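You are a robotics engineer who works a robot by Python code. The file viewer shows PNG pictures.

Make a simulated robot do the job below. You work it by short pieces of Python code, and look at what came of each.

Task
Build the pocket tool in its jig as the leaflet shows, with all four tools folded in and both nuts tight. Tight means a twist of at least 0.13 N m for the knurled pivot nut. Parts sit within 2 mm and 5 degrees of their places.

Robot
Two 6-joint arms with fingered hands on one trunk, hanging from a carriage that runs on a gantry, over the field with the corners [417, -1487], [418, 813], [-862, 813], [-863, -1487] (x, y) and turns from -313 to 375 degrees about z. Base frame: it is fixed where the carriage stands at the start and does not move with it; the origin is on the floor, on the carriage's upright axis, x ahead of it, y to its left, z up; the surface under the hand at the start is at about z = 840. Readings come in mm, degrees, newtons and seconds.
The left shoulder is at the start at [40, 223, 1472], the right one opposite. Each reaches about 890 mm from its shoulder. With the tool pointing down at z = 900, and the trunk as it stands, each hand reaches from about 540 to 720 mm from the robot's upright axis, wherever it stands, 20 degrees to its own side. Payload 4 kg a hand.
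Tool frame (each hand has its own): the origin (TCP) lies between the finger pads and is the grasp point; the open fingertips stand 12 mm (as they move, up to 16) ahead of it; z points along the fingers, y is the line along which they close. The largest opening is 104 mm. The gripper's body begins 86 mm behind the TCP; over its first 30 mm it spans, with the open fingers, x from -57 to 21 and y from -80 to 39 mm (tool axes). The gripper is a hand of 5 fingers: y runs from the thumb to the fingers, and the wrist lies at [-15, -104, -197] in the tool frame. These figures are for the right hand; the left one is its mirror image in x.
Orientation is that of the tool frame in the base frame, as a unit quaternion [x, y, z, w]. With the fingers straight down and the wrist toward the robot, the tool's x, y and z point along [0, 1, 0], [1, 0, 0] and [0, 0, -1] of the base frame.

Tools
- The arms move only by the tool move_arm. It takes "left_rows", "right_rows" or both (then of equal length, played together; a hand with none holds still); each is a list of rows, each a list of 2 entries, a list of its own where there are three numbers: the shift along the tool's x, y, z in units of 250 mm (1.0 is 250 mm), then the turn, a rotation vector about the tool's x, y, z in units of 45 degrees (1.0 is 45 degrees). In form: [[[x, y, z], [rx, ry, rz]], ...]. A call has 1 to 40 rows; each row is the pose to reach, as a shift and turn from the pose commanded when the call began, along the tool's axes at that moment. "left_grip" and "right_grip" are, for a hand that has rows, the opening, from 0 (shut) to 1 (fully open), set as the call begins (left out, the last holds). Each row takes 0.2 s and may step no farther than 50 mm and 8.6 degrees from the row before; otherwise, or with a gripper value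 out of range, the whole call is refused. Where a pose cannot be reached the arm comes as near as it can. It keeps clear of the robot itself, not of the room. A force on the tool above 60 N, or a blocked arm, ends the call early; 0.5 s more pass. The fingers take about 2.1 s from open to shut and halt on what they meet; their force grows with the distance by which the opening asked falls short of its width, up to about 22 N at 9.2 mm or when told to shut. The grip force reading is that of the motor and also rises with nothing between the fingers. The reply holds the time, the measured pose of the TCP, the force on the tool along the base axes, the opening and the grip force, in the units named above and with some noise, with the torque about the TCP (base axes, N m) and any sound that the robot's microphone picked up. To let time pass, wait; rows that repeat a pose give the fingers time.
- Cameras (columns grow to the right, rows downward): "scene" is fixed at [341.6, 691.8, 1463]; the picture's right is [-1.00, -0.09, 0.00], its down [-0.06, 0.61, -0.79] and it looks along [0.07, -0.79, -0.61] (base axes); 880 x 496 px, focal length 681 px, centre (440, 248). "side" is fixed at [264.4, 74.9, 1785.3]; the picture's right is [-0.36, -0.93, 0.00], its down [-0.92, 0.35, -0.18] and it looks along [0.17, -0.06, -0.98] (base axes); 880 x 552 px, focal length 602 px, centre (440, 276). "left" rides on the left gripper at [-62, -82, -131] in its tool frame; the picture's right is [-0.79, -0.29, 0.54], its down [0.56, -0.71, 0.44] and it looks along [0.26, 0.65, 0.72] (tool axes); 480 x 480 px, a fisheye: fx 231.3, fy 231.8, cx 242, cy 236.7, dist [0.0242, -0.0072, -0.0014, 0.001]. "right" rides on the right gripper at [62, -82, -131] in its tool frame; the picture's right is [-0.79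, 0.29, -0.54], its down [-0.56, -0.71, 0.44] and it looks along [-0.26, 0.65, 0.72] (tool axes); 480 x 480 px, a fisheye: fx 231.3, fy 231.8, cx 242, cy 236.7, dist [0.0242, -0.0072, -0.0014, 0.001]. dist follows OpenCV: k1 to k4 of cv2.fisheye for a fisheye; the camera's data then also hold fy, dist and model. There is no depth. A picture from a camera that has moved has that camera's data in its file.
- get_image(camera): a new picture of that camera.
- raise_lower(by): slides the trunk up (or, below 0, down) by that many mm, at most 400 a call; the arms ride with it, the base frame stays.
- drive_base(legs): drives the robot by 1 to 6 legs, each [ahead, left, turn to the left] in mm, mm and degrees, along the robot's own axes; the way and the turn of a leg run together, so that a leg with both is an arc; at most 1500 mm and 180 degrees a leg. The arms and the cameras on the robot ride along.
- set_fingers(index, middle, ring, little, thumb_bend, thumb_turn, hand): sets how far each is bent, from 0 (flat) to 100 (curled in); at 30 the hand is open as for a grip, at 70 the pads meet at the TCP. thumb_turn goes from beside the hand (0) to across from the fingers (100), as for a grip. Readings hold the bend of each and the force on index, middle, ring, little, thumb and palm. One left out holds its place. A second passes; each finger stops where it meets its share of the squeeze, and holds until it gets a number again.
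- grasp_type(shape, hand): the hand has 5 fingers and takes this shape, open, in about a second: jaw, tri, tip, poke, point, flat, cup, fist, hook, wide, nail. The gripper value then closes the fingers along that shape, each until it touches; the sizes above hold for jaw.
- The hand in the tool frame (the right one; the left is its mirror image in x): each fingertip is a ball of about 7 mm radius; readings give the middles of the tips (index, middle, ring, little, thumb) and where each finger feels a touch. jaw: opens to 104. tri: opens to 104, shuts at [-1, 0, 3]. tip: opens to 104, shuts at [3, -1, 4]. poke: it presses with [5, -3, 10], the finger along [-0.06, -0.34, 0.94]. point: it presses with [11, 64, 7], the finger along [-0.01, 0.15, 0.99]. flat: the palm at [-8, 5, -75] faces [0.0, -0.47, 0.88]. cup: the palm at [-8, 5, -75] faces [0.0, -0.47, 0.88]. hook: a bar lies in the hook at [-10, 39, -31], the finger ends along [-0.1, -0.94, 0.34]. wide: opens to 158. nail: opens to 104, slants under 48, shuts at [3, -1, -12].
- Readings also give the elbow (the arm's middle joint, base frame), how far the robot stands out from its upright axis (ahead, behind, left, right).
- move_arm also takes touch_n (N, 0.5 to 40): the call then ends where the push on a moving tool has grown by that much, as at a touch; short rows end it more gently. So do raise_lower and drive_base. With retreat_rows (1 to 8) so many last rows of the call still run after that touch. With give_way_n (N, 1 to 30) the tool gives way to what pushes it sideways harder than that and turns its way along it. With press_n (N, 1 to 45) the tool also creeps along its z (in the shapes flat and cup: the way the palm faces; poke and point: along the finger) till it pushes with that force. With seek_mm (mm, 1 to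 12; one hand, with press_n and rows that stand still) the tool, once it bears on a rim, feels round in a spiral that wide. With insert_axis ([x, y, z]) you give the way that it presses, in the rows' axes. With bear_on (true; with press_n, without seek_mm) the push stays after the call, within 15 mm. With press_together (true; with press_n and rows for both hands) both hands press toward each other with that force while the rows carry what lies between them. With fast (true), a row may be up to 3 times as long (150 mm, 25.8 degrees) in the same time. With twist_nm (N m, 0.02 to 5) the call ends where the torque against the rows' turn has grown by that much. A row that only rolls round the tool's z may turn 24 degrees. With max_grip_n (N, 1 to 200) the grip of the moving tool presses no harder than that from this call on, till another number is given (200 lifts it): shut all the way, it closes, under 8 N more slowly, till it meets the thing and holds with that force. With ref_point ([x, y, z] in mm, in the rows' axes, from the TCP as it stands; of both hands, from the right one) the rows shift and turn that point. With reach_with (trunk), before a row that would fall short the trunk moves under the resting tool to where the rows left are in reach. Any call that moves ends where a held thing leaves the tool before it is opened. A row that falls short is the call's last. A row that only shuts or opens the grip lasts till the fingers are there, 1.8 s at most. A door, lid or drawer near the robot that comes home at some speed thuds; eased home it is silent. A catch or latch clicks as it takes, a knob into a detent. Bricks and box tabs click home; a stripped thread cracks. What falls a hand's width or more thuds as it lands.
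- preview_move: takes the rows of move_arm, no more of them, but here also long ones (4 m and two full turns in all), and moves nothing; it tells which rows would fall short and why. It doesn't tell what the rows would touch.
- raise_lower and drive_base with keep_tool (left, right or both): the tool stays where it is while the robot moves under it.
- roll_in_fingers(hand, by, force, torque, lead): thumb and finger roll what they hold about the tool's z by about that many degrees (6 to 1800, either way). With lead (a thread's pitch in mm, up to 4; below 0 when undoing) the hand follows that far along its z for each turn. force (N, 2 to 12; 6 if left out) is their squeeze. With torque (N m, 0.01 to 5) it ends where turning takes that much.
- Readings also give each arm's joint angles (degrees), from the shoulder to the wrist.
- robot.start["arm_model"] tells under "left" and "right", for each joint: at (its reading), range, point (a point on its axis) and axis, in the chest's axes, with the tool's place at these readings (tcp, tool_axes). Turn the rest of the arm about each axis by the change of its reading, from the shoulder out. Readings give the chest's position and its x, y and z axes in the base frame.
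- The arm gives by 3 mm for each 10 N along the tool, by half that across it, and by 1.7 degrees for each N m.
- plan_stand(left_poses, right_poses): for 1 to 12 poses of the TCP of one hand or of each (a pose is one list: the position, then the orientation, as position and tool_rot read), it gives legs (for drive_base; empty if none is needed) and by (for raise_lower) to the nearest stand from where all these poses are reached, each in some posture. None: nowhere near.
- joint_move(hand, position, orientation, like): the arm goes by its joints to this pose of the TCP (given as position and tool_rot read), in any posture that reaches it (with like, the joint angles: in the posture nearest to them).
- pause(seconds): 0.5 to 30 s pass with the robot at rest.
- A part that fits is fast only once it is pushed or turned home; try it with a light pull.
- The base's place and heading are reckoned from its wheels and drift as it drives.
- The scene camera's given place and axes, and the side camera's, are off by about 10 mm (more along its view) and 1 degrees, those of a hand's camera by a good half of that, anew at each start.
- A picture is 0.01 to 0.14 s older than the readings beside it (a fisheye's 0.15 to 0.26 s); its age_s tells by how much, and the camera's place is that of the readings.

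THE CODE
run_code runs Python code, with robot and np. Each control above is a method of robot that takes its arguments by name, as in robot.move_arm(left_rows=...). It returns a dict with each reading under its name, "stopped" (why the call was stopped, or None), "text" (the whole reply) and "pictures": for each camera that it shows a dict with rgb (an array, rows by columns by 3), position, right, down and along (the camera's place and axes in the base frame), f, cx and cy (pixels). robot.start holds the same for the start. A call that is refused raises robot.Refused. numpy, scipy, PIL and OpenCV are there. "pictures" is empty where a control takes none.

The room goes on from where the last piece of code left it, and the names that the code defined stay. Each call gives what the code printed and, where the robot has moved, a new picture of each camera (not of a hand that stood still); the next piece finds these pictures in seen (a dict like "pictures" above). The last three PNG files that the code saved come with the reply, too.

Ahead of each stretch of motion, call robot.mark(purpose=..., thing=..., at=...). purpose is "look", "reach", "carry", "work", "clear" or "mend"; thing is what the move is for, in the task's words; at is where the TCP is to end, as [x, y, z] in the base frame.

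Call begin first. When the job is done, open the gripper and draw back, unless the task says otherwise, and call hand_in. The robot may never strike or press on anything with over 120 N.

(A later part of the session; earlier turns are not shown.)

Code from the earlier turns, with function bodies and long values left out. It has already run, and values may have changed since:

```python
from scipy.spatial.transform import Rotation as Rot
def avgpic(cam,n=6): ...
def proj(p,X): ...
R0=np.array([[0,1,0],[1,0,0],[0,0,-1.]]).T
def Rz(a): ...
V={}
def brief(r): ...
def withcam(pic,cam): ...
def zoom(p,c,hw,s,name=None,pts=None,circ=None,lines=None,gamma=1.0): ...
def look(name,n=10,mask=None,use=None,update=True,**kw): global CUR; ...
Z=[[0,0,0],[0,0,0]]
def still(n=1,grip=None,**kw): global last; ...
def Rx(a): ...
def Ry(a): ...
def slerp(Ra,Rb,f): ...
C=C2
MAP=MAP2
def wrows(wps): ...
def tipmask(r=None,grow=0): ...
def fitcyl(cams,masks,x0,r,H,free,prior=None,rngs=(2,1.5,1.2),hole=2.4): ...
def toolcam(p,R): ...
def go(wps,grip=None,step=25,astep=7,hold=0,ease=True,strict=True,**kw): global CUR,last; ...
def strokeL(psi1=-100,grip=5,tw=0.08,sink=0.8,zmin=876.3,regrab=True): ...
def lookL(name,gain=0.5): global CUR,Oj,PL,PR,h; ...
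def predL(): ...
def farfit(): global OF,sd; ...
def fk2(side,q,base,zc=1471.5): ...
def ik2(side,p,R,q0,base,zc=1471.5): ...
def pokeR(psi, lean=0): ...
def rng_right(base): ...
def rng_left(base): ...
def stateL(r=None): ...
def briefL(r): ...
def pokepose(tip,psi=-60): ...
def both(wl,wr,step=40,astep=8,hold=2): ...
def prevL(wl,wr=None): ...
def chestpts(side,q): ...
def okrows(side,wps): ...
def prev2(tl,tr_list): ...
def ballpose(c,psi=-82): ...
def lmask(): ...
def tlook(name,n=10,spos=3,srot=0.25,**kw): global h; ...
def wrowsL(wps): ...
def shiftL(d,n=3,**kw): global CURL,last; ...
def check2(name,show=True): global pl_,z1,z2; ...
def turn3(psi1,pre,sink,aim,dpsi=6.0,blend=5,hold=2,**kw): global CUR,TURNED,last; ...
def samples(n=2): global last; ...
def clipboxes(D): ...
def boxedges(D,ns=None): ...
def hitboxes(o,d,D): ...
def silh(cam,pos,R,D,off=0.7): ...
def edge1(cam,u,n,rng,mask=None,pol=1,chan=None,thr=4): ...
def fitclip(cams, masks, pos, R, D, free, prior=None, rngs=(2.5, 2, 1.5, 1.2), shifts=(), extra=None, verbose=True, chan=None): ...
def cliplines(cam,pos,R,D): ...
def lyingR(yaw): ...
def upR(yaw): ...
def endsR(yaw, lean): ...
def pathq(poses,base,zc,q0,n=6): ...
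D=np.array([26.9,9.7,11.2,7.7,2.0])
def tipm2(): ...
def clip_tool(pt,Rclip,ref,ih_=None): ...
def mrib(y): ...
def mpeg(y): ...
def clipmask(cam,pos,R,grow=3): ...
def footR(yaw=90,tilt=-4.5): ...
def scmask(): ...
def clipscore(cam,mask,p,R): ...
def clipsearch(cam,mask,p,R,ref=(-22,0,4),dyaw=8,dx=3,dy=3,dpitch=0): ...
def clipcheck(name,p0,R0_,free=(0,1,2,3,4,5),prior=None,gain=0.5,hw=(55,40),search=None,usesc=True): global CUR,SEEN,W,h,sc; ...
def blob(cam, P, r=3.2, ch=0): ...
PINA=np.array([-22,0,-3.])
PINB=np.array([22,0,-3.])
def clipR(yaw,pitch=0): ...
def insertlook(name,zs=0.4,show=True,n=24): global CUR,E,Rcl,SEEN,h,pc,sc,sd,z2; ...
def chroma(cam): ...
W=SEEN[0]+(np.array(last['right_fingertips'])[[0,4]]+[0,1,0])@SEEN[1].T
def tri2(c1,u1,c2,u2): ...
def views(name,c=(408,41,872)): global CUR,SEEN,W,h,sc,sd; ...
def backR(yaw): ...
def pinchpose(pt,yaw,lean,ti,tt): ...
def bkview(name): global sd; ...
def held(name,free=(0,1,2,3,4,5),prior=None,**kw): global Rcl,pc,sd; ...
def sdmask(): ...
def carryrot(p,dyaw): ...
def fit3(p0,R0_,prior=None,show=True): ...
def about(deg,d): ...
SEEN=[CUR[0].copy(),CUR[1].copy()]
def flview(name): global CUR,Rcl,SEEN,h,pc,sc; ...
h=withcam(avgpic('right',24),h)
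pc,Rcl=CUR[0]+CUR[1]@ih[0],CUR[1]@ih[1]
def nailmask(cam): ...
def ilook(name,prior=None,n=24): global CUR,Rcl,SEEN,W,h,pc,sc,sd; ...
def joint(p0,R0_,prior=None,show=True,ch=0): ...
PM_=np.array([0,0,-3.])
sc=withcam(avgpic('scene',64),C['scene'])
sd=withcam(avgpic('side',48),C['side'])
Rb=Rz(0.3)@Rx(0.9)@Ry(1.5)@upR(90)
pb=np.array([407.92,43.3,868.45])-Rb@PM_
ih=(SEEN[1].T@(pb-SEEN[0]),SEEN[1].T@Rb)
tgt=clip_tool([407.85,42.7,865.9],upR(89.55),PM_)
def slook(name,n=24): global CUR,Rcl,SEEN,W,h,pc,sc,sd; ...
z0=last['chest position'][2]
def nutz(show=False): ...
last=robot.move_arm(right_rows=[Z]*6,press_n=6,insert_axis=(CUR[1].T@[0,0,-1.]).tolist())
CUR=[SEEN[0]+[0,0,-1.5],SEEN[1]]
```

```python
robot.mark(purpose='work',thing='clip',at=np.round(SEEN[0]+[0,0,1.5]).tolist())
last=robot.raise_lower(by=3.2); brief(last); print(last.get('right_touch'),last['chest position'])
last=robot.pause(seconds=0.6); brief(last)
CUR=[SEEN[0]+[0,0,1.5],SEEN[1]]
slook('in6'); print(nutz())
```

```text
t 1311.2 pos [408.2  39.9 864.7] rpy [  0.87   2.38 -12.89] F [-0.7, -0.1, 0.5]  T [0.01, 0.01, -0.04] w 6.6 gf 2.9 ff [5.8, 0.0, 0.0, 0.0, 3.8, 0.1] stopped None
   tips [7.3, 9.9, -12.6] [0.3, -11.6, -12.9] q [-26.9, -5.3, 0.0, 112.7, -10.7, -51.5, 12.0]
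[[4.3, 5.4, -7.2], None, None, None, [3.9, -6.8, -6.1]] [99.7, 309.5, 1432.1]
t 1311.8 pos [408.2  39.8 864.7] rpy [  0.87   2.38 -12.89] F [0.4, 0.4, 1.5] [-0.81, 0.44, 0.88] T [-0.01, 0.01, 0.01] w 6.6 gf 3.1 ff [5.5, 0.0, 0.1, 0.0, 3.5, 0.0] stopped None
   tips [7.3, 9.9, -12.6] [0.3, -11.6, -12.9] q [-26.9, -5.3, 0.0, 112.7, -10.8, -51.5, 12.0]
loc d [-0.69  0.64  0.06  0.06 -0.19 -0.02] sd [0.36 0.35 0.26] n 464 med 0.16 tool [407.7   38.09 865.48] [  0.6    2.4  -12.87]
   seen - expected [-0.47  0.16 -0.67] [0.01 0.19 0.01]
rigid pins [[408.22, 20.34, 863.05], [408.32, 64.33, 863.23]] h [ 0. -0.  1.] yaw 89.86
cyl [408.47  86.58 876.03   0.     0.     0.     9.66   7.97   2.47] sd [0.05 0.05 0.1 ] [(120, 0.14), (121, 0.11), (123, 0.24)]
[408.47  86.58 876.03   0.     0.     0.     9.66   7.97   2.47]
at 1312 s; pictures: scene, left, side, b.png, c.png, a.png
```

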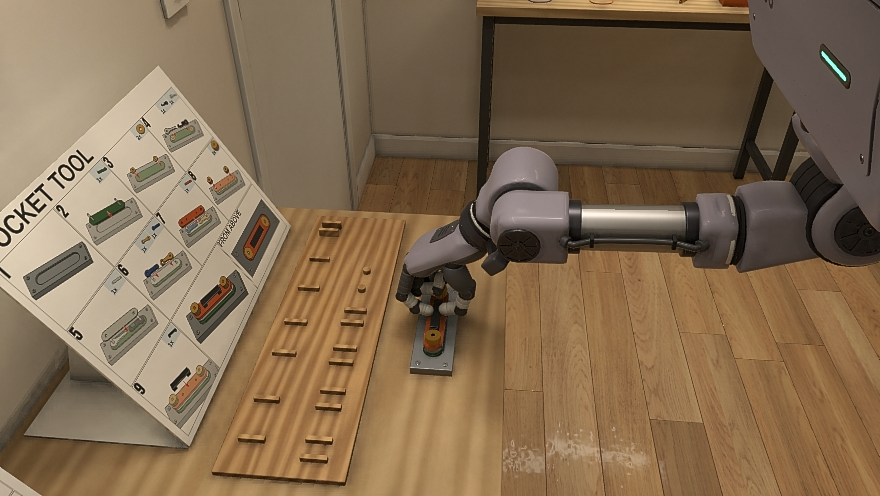

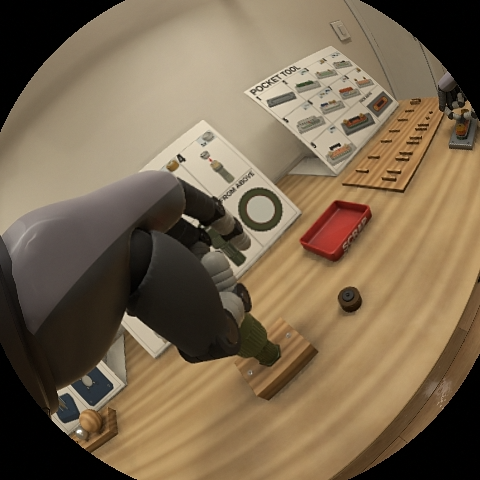

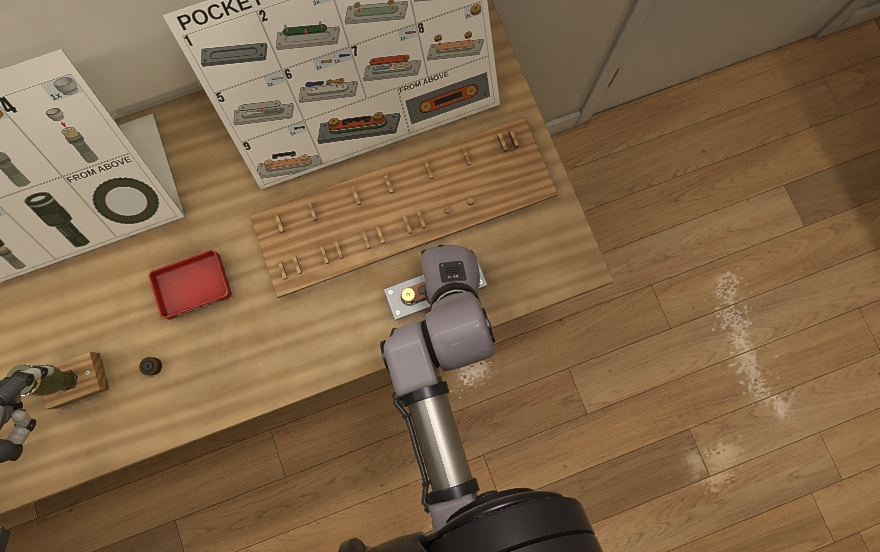

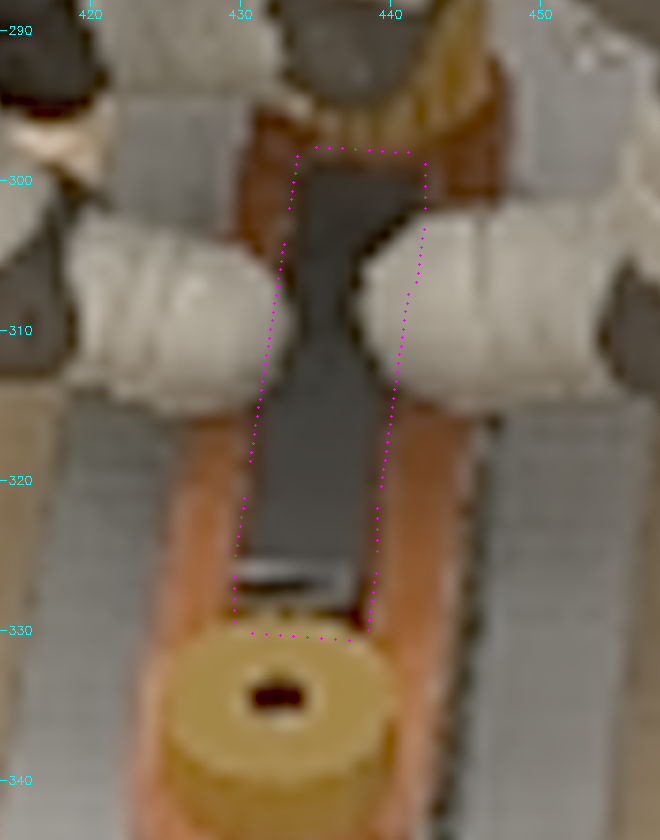

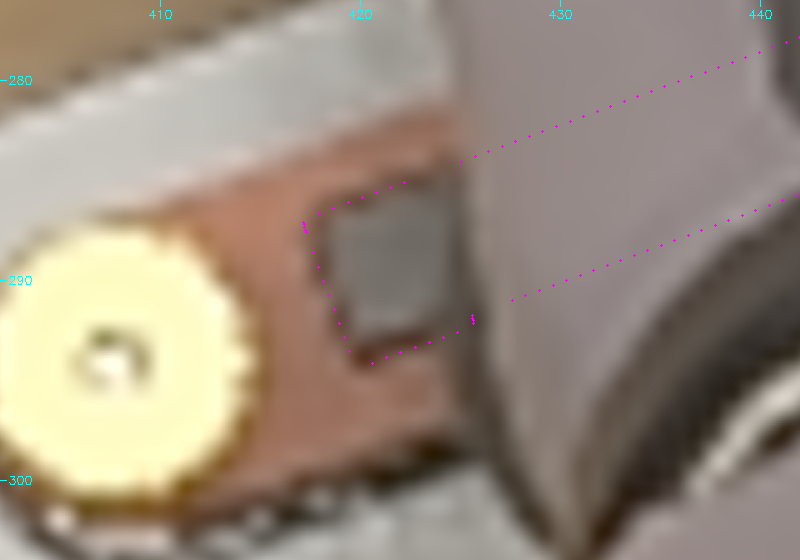

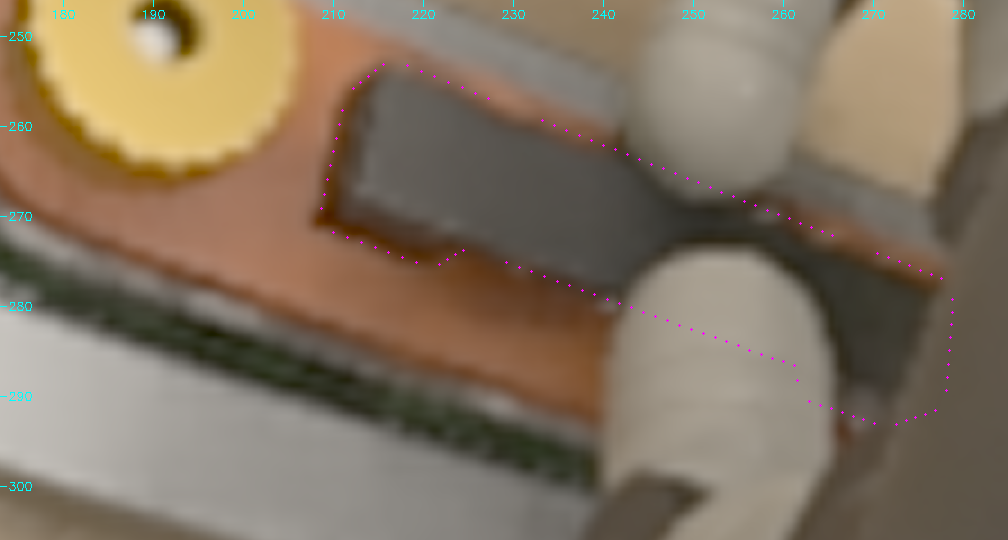

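```python
last=robot.raise_lower(by=2.6); brief(last); print(last.get('right_touch'),last['chest position'])
last=robot.pause(seconds=0.6); brief(last)
CUR=[SEEN[0]+[0,0,2.0],SEEN[1]]
slook('in7'); print(nutz())
```

```text
t 1312.6 pos [406.9  39.2 865.9] rpy [  0.71   2.36 -12.9 ] F [-0.5, -0.2, -1.5]  T [0.0, 0.0, 0.01] w 5.6 gf 2.9 ff [5.7, 0.0, 0.0, 0.1, 2.2, 0.1] stopped None
   tips [7.6, 9.4, -11.7] [0.3, -11.6, -12.9] q [-26.8, -5.3, 0.0, 112.1, -10.8, -51.1, 12.2]
[[4.8, 5.0, -6.3], None, None, None, [4.4, -6.9, -5.1]] [100.5, 309.8, 1435.4]
t 1313.2 pos [406.8  39.2 866.4] rpy [  0.71   2.36 -12.9 ] F [0.1, -0.4, -2.1] [-0.06, 0.05, -1.95] T [-0.05, 0.0, 0.02] w 5.6 gf 2.9 ff [5.5, 0.0, 0.0, 0.1, 2.0, 0.1] stopped None
   tips [7.6, 9.4, -11.7] [0.3, -11.6, -12.9] q [-26.9, -5.3, 0.0, 112.2, -10.8, -51.1, 12.2]
loc d [-0.82  1.05  0.33  0.03 -0.07  0.05] sd [0.36 0.35 0.26] n 456 med 0.15 tool [407.3   38.21 867.04] [  0.58   2.43 -12.88]
   seen - expected [-0.4   0.12 -0.45] [-0.02  0.04 -0.  ]
rigid pins [[407.81, 20.46, 864.61], [407.92, 64.45, 864.78]] h [ 0. -0.  1.] yaw 89.86
cyl [408.24  86.75 876.71   0.     0.     0.     9.66   7.97   2.47] sd [0.05 0.05 0.11] [(119, 0.19), (123, 0.1), (123, 0.25)]
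[408.24  86.75 876.71   0.     0.     0.     9.66   7.97   2.47]
at 1313 s; pictures: scene, side, b.png, c.png, a.png
```

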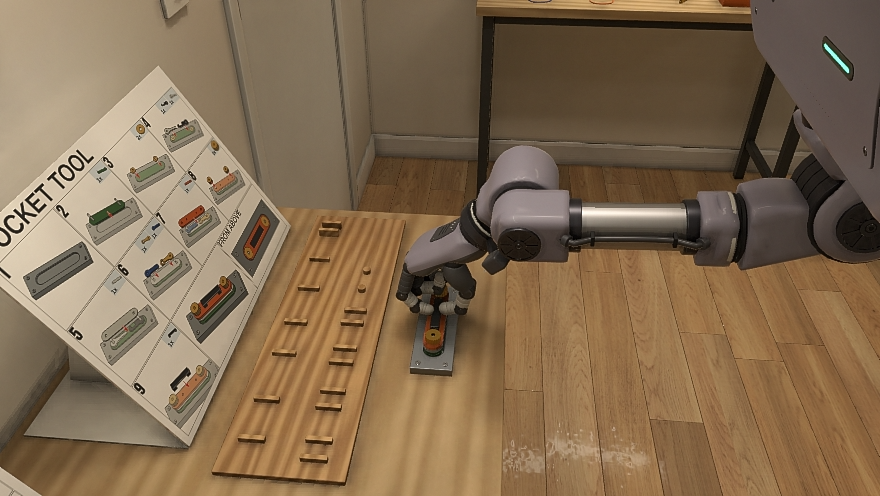

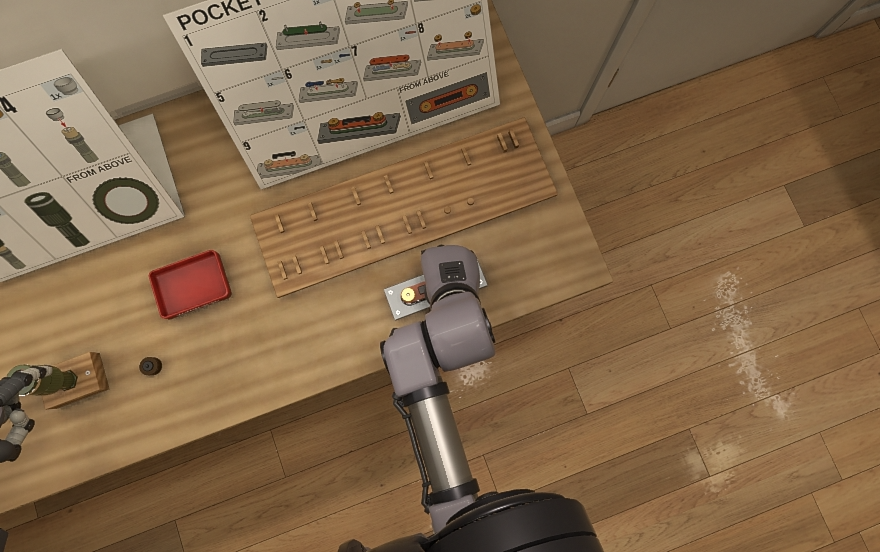

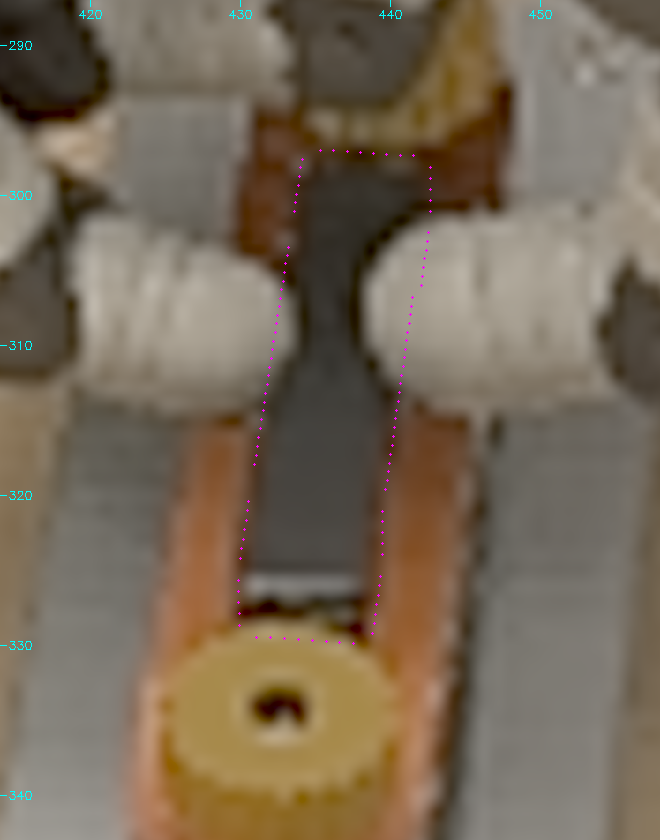

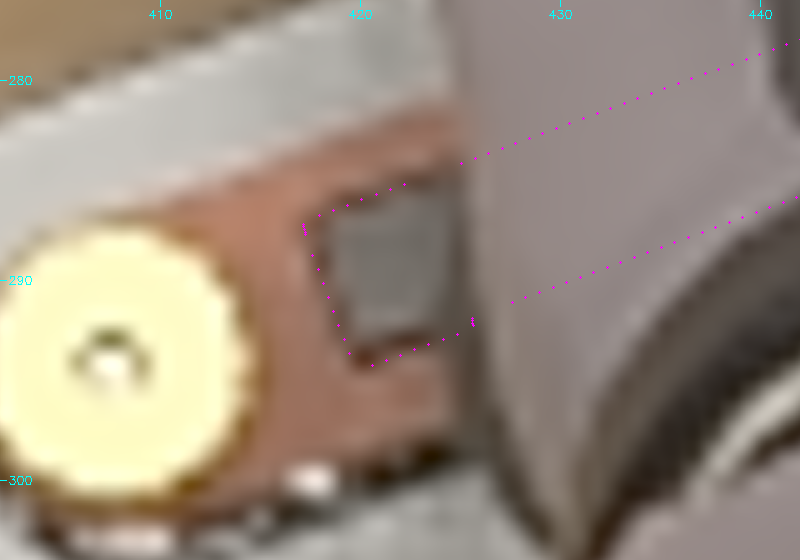

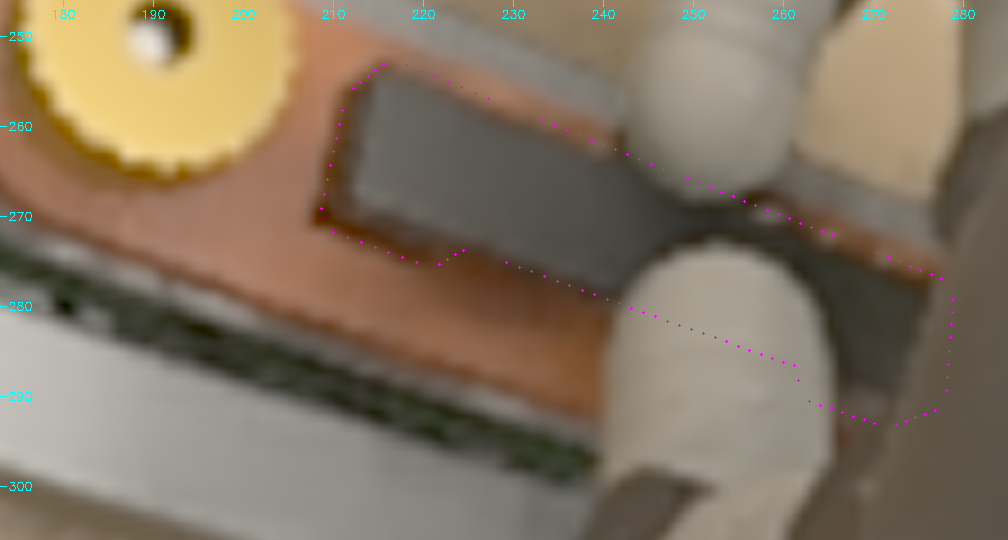

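```python
last=robot.raise_lower(by=-2.6); brief(last)
CUR=[SEEN[0]+[0,0,-1.8],SEEN[1]]
robot.mark(purpose='clear',thing='clip',at=np.round(CUR[0]+[0,0,30]).tolist())
still(2,grip=30/104)
print(nutz())
```

```text
t 1313.8 pos [408.5  39.9 865. ] rpy [  0.87   2.38 -12.89] F [-0.5, 0.0, 1.5]  T [0.0, 0.02, -0.01] w 6.2 gf 3.2 ff [5.4, 0.0, 0.0, 0.1, 3.5, 0.0] stopped None
   tips [7.6, 9.4, -11.7] [0.3, -11.6, -12.9] q [-26.9, -5.3, 0.0, 111.9, -10.9, -50.7, 12.3]
t 1315.3 pos [406.8  39.7 864.5] rpy [  0.71   2.36 -12.9 ] F [-0.4, -0.3, -0.1] [0.19, 0.02, 0.39] T [-0.02, 0.0, 0.0] w 29.8 gf 0.0 ff [0.0, 0.1, 0.0, 0.1, 0.0, 0.0] stopped None
   tips [7.4, 21.4, -11.3] [0.9, -22.6, -12.8] q [-26.9, -5.3, 0.0, 111.8, -10.9, -50.7, 12.3]
   >> right joints allow a turn about the tool's z of: [10.0, -130.0]
   touch None
cyl [408.24  86.75 876.71   0.     0.     0.     9.66   7.97   2.47] sd [0.05 0.05 0.11] [(119, 0.19), (123, 0.1), (123, 0.25)]
[408.24  86.75 876.71   0.     0.     0.     9.66   7.97   2.47]
at 1315 s; pictures: scene, right, side
```

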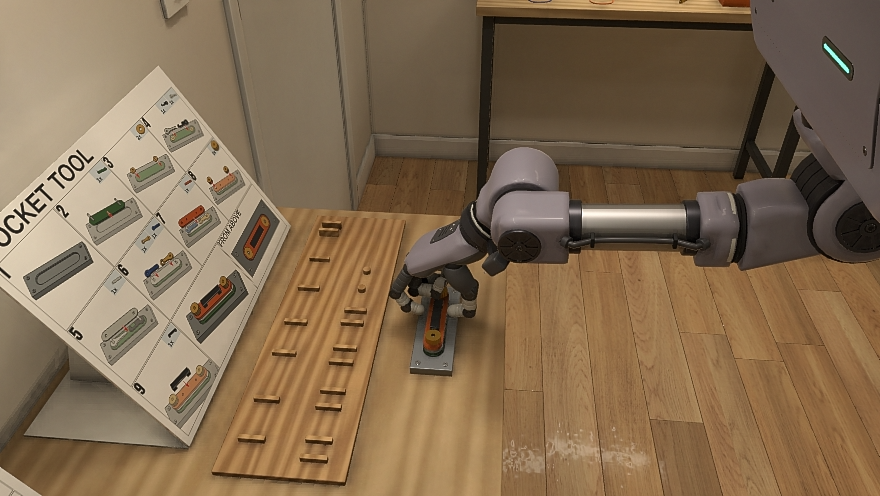

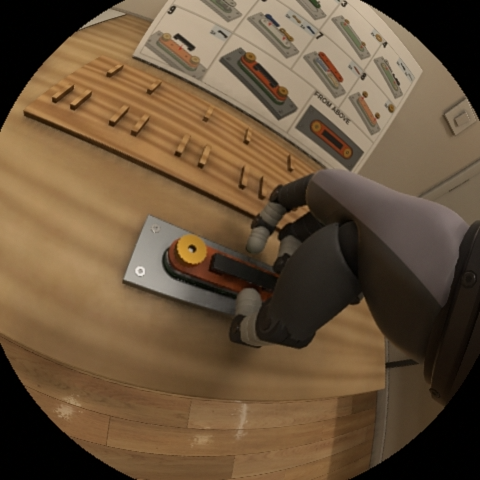

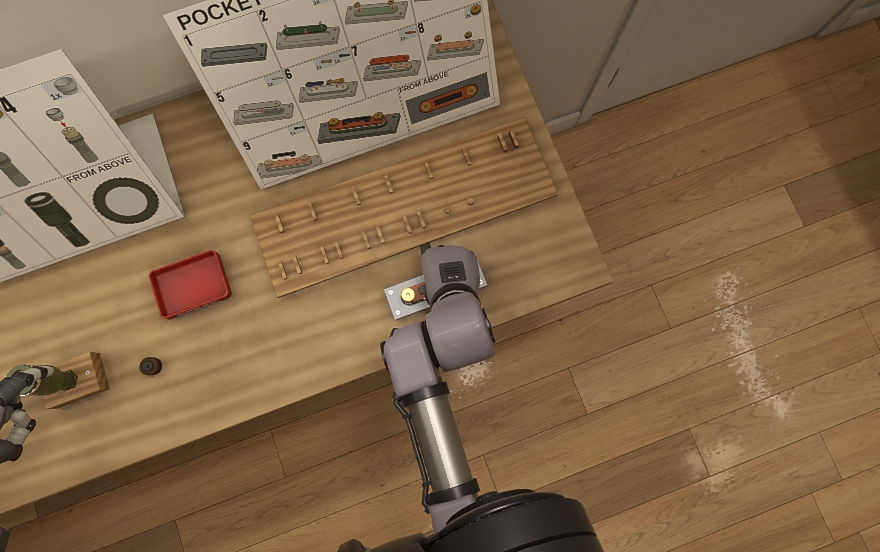

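```python
robot.mark(purpose='clear',thing='pocket tool',at=[415,-80,935])
last=robot.raise_lower(by=42); brief(last)
CUR=[CUR[0]+[0,0,42],CUR[1]]
wps=[(CUR[0]+[2,-25,20],slerp(CUR[1],R0,0.3)),(np.array([415,-80,935.]),Rz(10)@R0)]
print(robot.preview_move(right_rows=wrows(wps))['text'])
go(wps,grip=1.0,step=22)
h=look('end1',24,tipmask(),spos=3,srot=0.2,search=4)
sc=withcam(avgpic('scene',32),C['scene']); sd=withcam(avgpic('side',32),C['side'])
c=np.array([408,43,868.])
u_=proj(h,c); zoom(h,(round(u_[0]),round(u_[1])),(70,60),7,'a.png',gamma=0.6)
u_=proj(sc,c); zoom(sc,(round(u_[0]),round(u_[1])+4),(36,50),9,'b.png',gamma=0.7)
u_=proj(sd,c); zoom(sd,(round(u_[0]),round(u_[1])),(56,36),9,'c.png',gamma=0.8)
```

```text
t 1316.4 pos [408.1  39.  905.5] rpy [  0.8    2.29 -12.9 ] F [0.0, -1.1, -0.2]  T [-0.01, 0.0, 0.01] w 29.7 gf 0.0 ff [0.1, 0.0, 0.0, 0.0, 0.1, 0.1] stopped None
   tips [7.4, 21.4, -11.3] [0.1, -22.7, -13.5] q [-26.9, -5.3, 0.0, 112.4, -10.8, -51.2, 12.1]
every row is in reach
right fingertips at the last pose, as now bent (base frame): [[435.0, -68.0, 945.0], [413.0, -90.0, 982.0], [413.0, -106.0, 990.0], [414.0, -123.0, 996.0], [393.0, -83.0, 947.0]]
t 1318.3 pos [415.4 -79.5 935. ] rpy [ 0.22 -0.26 10.23] F [0.7, 0.9, 0.1]  T [0.01, -0.03, 0.02] w 97.4 gf 0.1 ff [0.1, 0.0, 0.0, 0.0, 0.1, 0.0] stopped None
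   tips [11.3, 55.9, 3.3] [-0.2, -59.1, 1.2] q [-31.5, 33.1, 0.0, 114.2, 27.0, -42.2, 2.4]
   >> right joints allow a turn about the tool's z of: [140.0, -110.0]
loc d [ 1.73 -0.51 -0.15  0.11  0.08  0.04] sd [0.44 0.44 0.37] n 646 med 0.11 tool [416.02 -80.82 935.78] [ 0.11  0.03 10.09]
   seen - expected [ 1.02 -0.82  0.78] [0.11 0.05 0.09]
at 1328 s; pictures: scene, right, left, side, a.png, b.png, c.png
```

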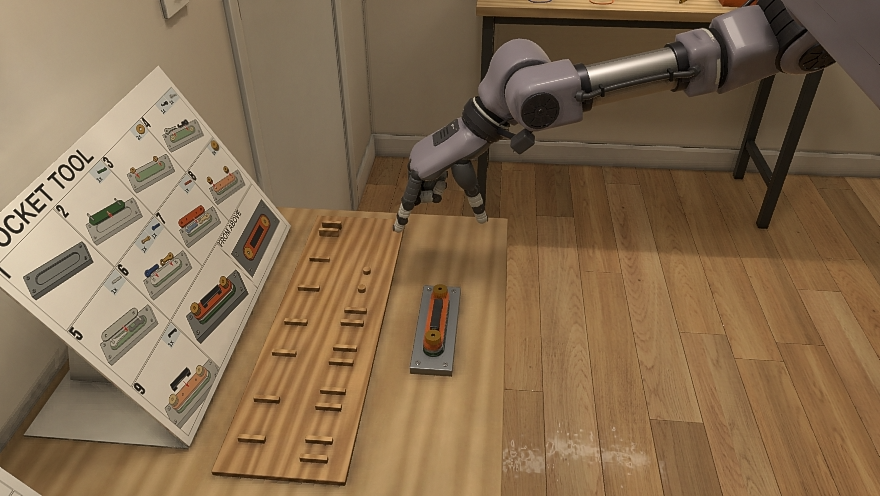

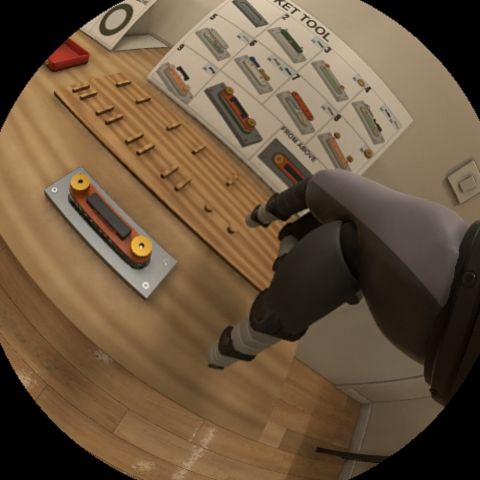

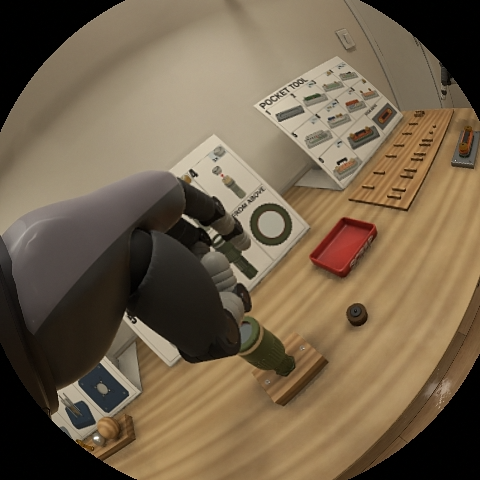

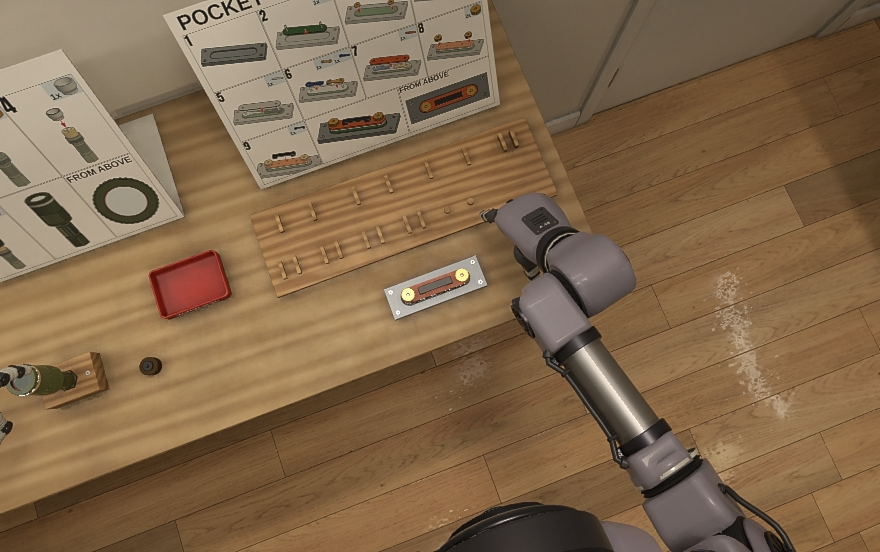

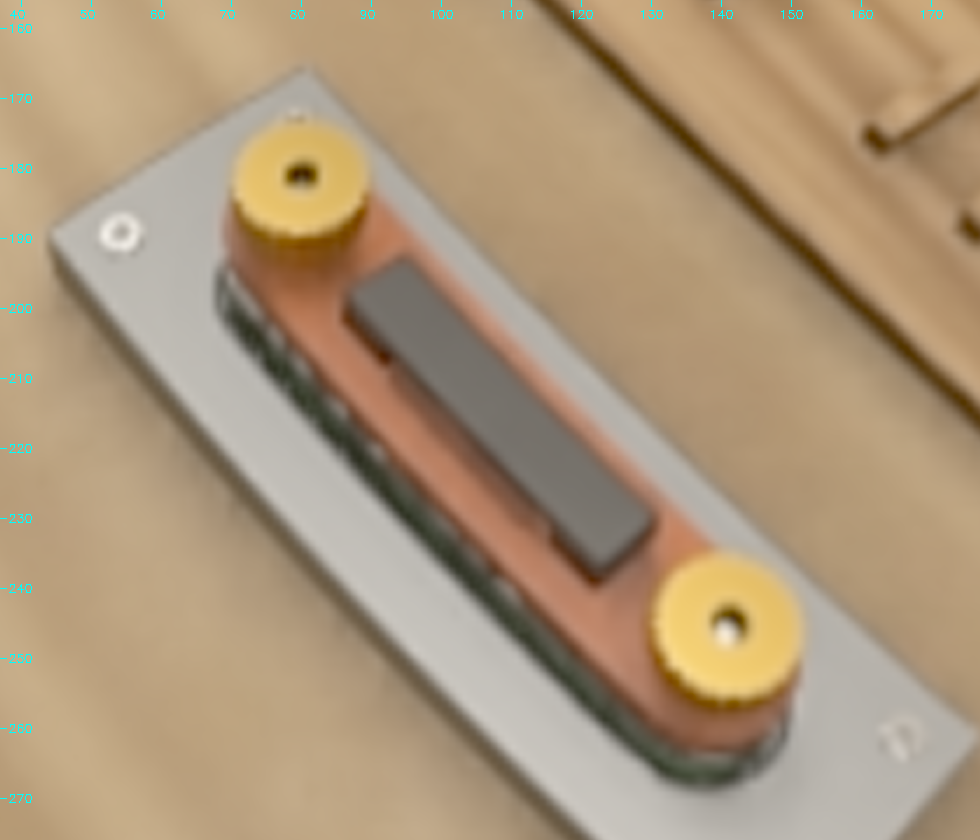

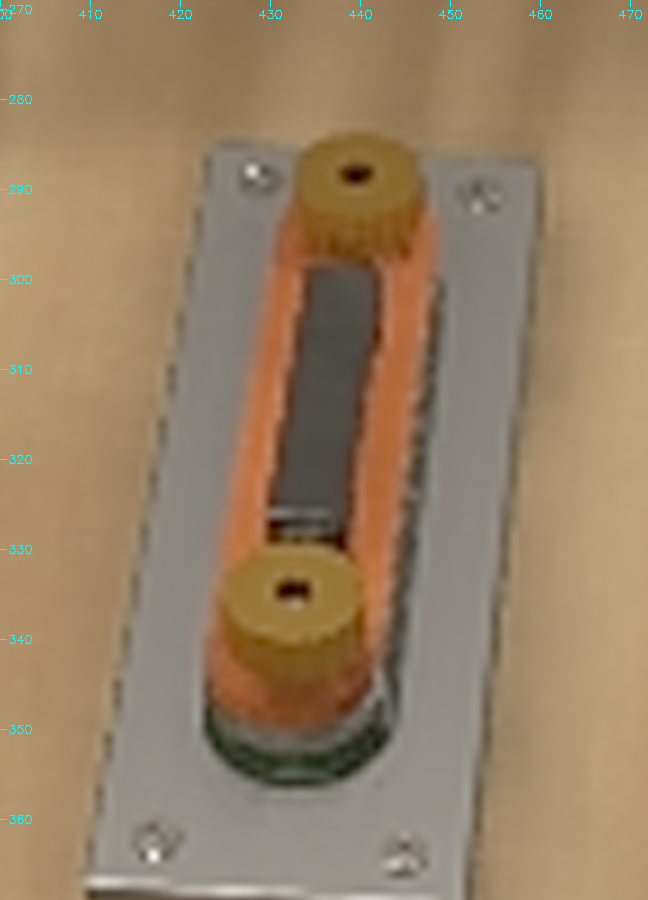

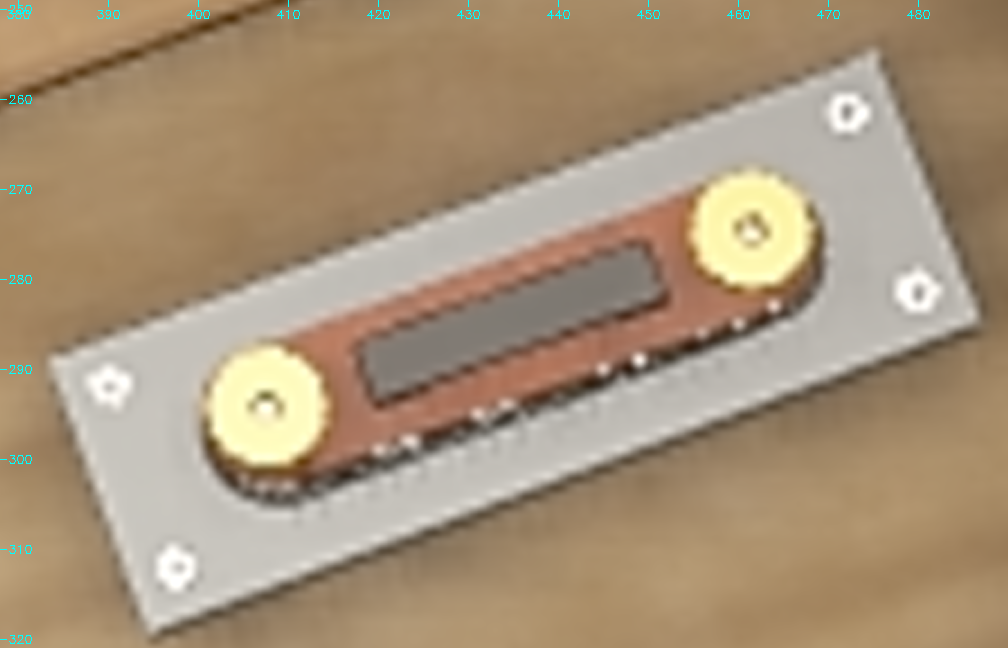

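```python
zL,_=fitcyl([h,sc,sd],[None,None,None],np.r_[408.3,86.6,875.9,0,0,0],9.66,7.97,[0,1,2],hole=2.47,rngs=(2.5,2,1.5,1.2))
zR,_=fitcyl([h,sc,sd],[None,None,None],np.r_[408.0,-1.3,875.9,0,0,0],9.66,7.97,[0,1,2],hole=2.47,rngs=(2.5,2,1.5,1.2))
p,R,_=fitclip([h,sc,sd],[None,None,None],np.array([408.2,42.7,865.0]),upR(89.7),D,[0,1,2,3,4,5],rngs=(2,1.5,1.2),prior={3:3,4:3})
mid=(zL[:3]+zR[:3])/2; print('post mid',mid,'yaw',np.degrees(np.arctan2(zL[1]-zR[1],zL[0]-zR[0])),'jig',MAP['jig'][1][:4])
print('clip',p,'yaw',np.degrees(np.arctan2(R[1,0],R[0,0])),'h',R[:,2])
c=np.array([408,43,860.])
hb=withcam(V['bk17'],C['bk17']); u_=proj(hb,c); zoom(hb,(round(u_[0]),round(u_[1])),(55,72),6,'a.png',gamma=0.55)
hb=withcam(V['bk7'],C['bk7']); u_=proj(hb,c); zoom(hb,(95,295),(95,55),5,'b.png',gamma=0.5)
u_=proj(h,[640,-60,860]); zoom(h,(232,118),(40,45),9,'c.png',gamma=0.7)
print(last['left_ft_force'], last['left_finger forces'], last['left_grip_width'], last['left_shape'], last['left_position'])
```

```text
cyl [408.39  86.56 875.82   0.     0.     0.     9.66   7.97   2.47] sd [0.05 0.05 0.07] [(118, 0.12), (121, 0.15), (123, 0.24)]
cyl [407.91  -1.63 875.96   0.     0.     0.     9.66   7.97   2.47] sd [0.05 0.05 0.09] [(121, 0.11), (118, 0.14), (123, 0.25)]
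clip [407.89  42.3  866.16   0.67   2.27  -0.02  26.9    9.7   11.2    7.7    2.  ] sd [0.11 0.09 0.19 0.54 1.13 0.2 ] [(108, 0.13), (104, 0.21), (111, 0.4)]
post mid [408.15  42.47 875.89] yaw 89.69048655377718 jig [408.06  41.87 850.32  90.06]
clip [407.89  42.3  866.16] yaw 89.67116077483894 h [ 0.04 -0.01  1.  ]
[1.2, 0.4, -0.2] [0.1, 0.0, 0.0, 0.1, 0.0, 0.1] 48.5 fingers [426.9, 578.0, 1040.2]
at 1328 s; pictures: a.png, b.png, c.png
```

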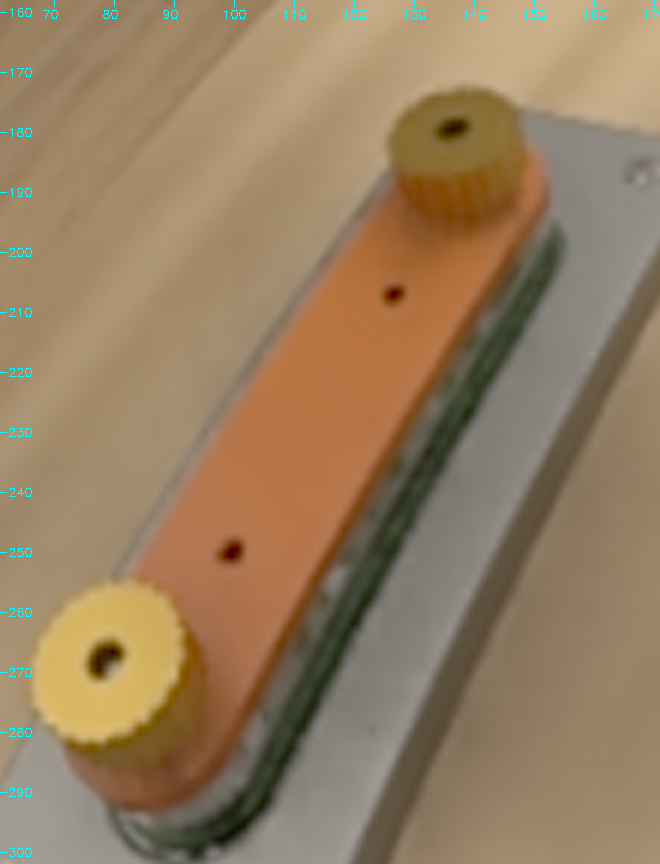

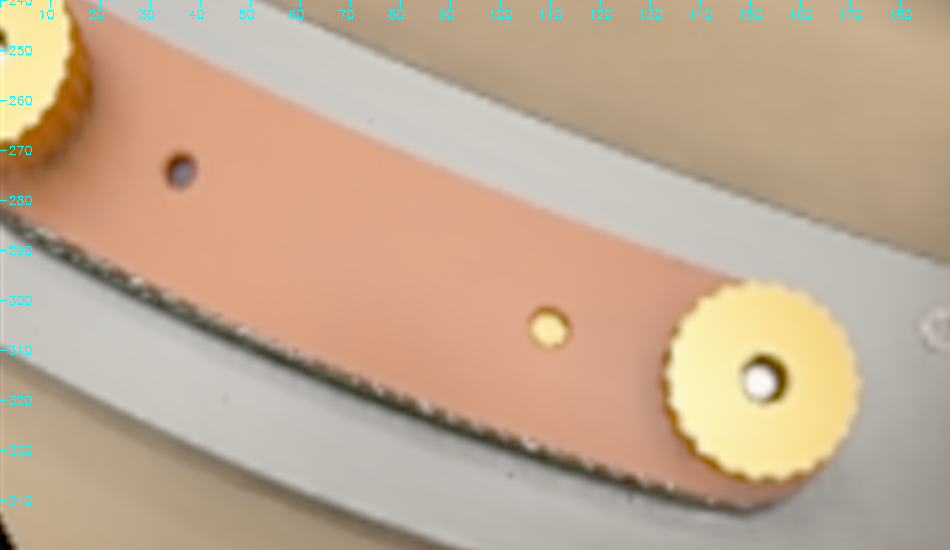

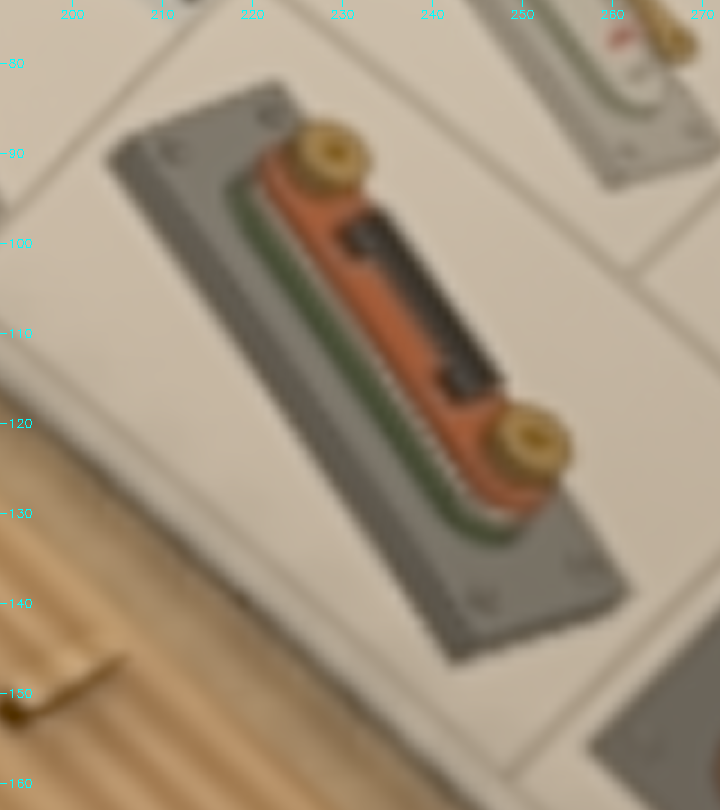

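```python
robot.mark(purpose='clear',thing='pocket tool',at=[427,578,1040])
last=robot.move_arm(left_rows=[Z],left_grip=1.0)
print(last['stopped'],last['left_grip_width'],last['left_shape'],last['left_finger forces'],last['left_ft_force'],last['right_grip_width'],last['right_finger forces'])
```

```text
None 0.2 poke [0.0, 0.1, 0.0, 0.1, 0.0, 0.0] [-0.3, 1.2, -0.3] 97.4 [0.0, 0.0, 0.0, 0.0, 0.0, 0.1]
at 1329 s; pictures: scene, left, side
```

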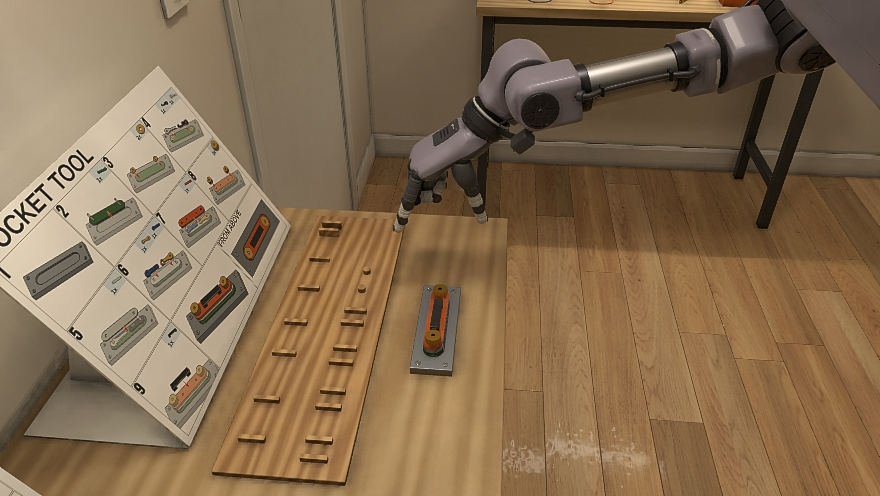

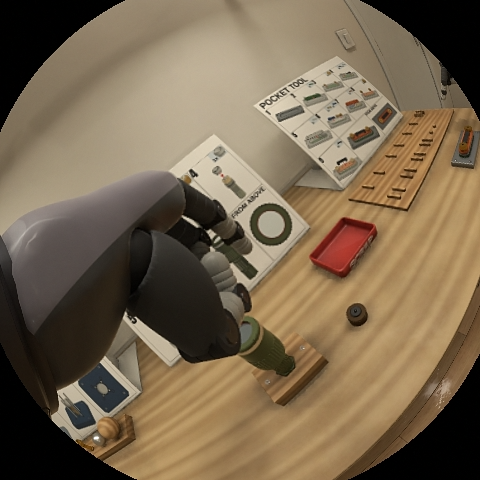

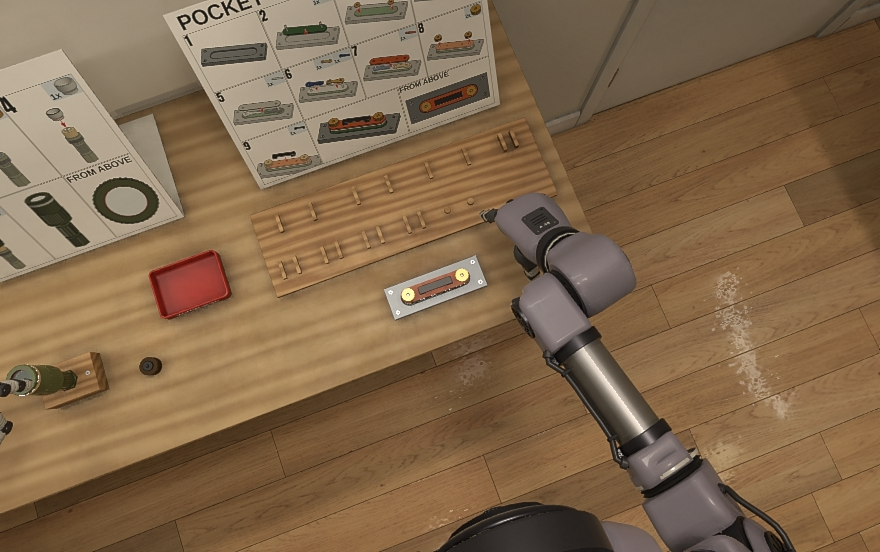

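```python
last=robot.grasp_type(shape='jaw',hand='left')
print(last['stopped'],last['left_grip_width'],last['left_shape'],last['left_finger forces'],last['left_ft_force'],last['right_grip_width'])
```

```text
None 95.0 jaw [0.0, 0.0, 0.1, 0.0, 0.0, 0.0] [0.5, 0.8, 0.8] 97.4
at 1332 s; pictures: scene, left, side
```

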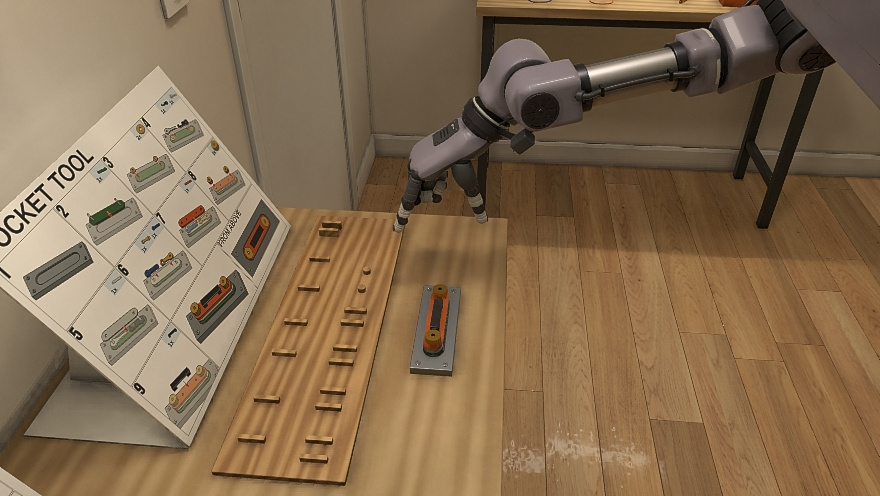

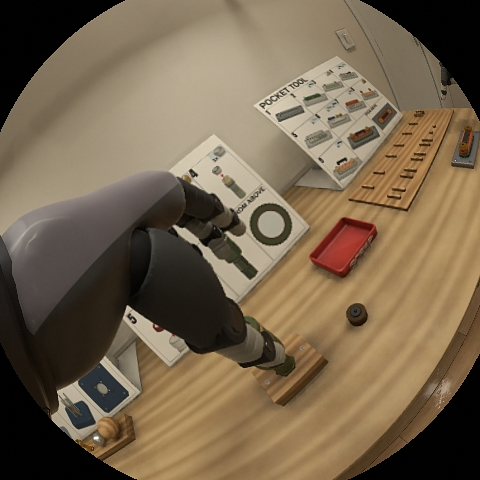

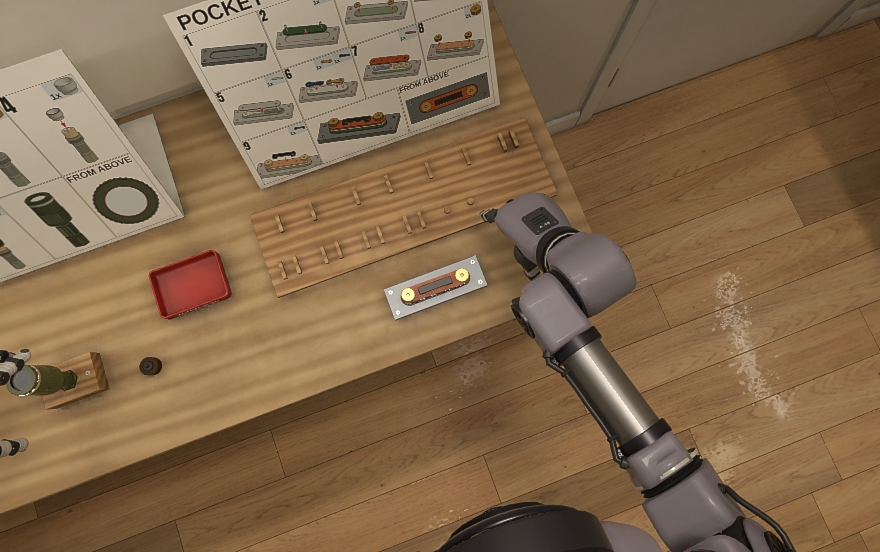

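Request:
hand_in()

```text
Handed in.
```

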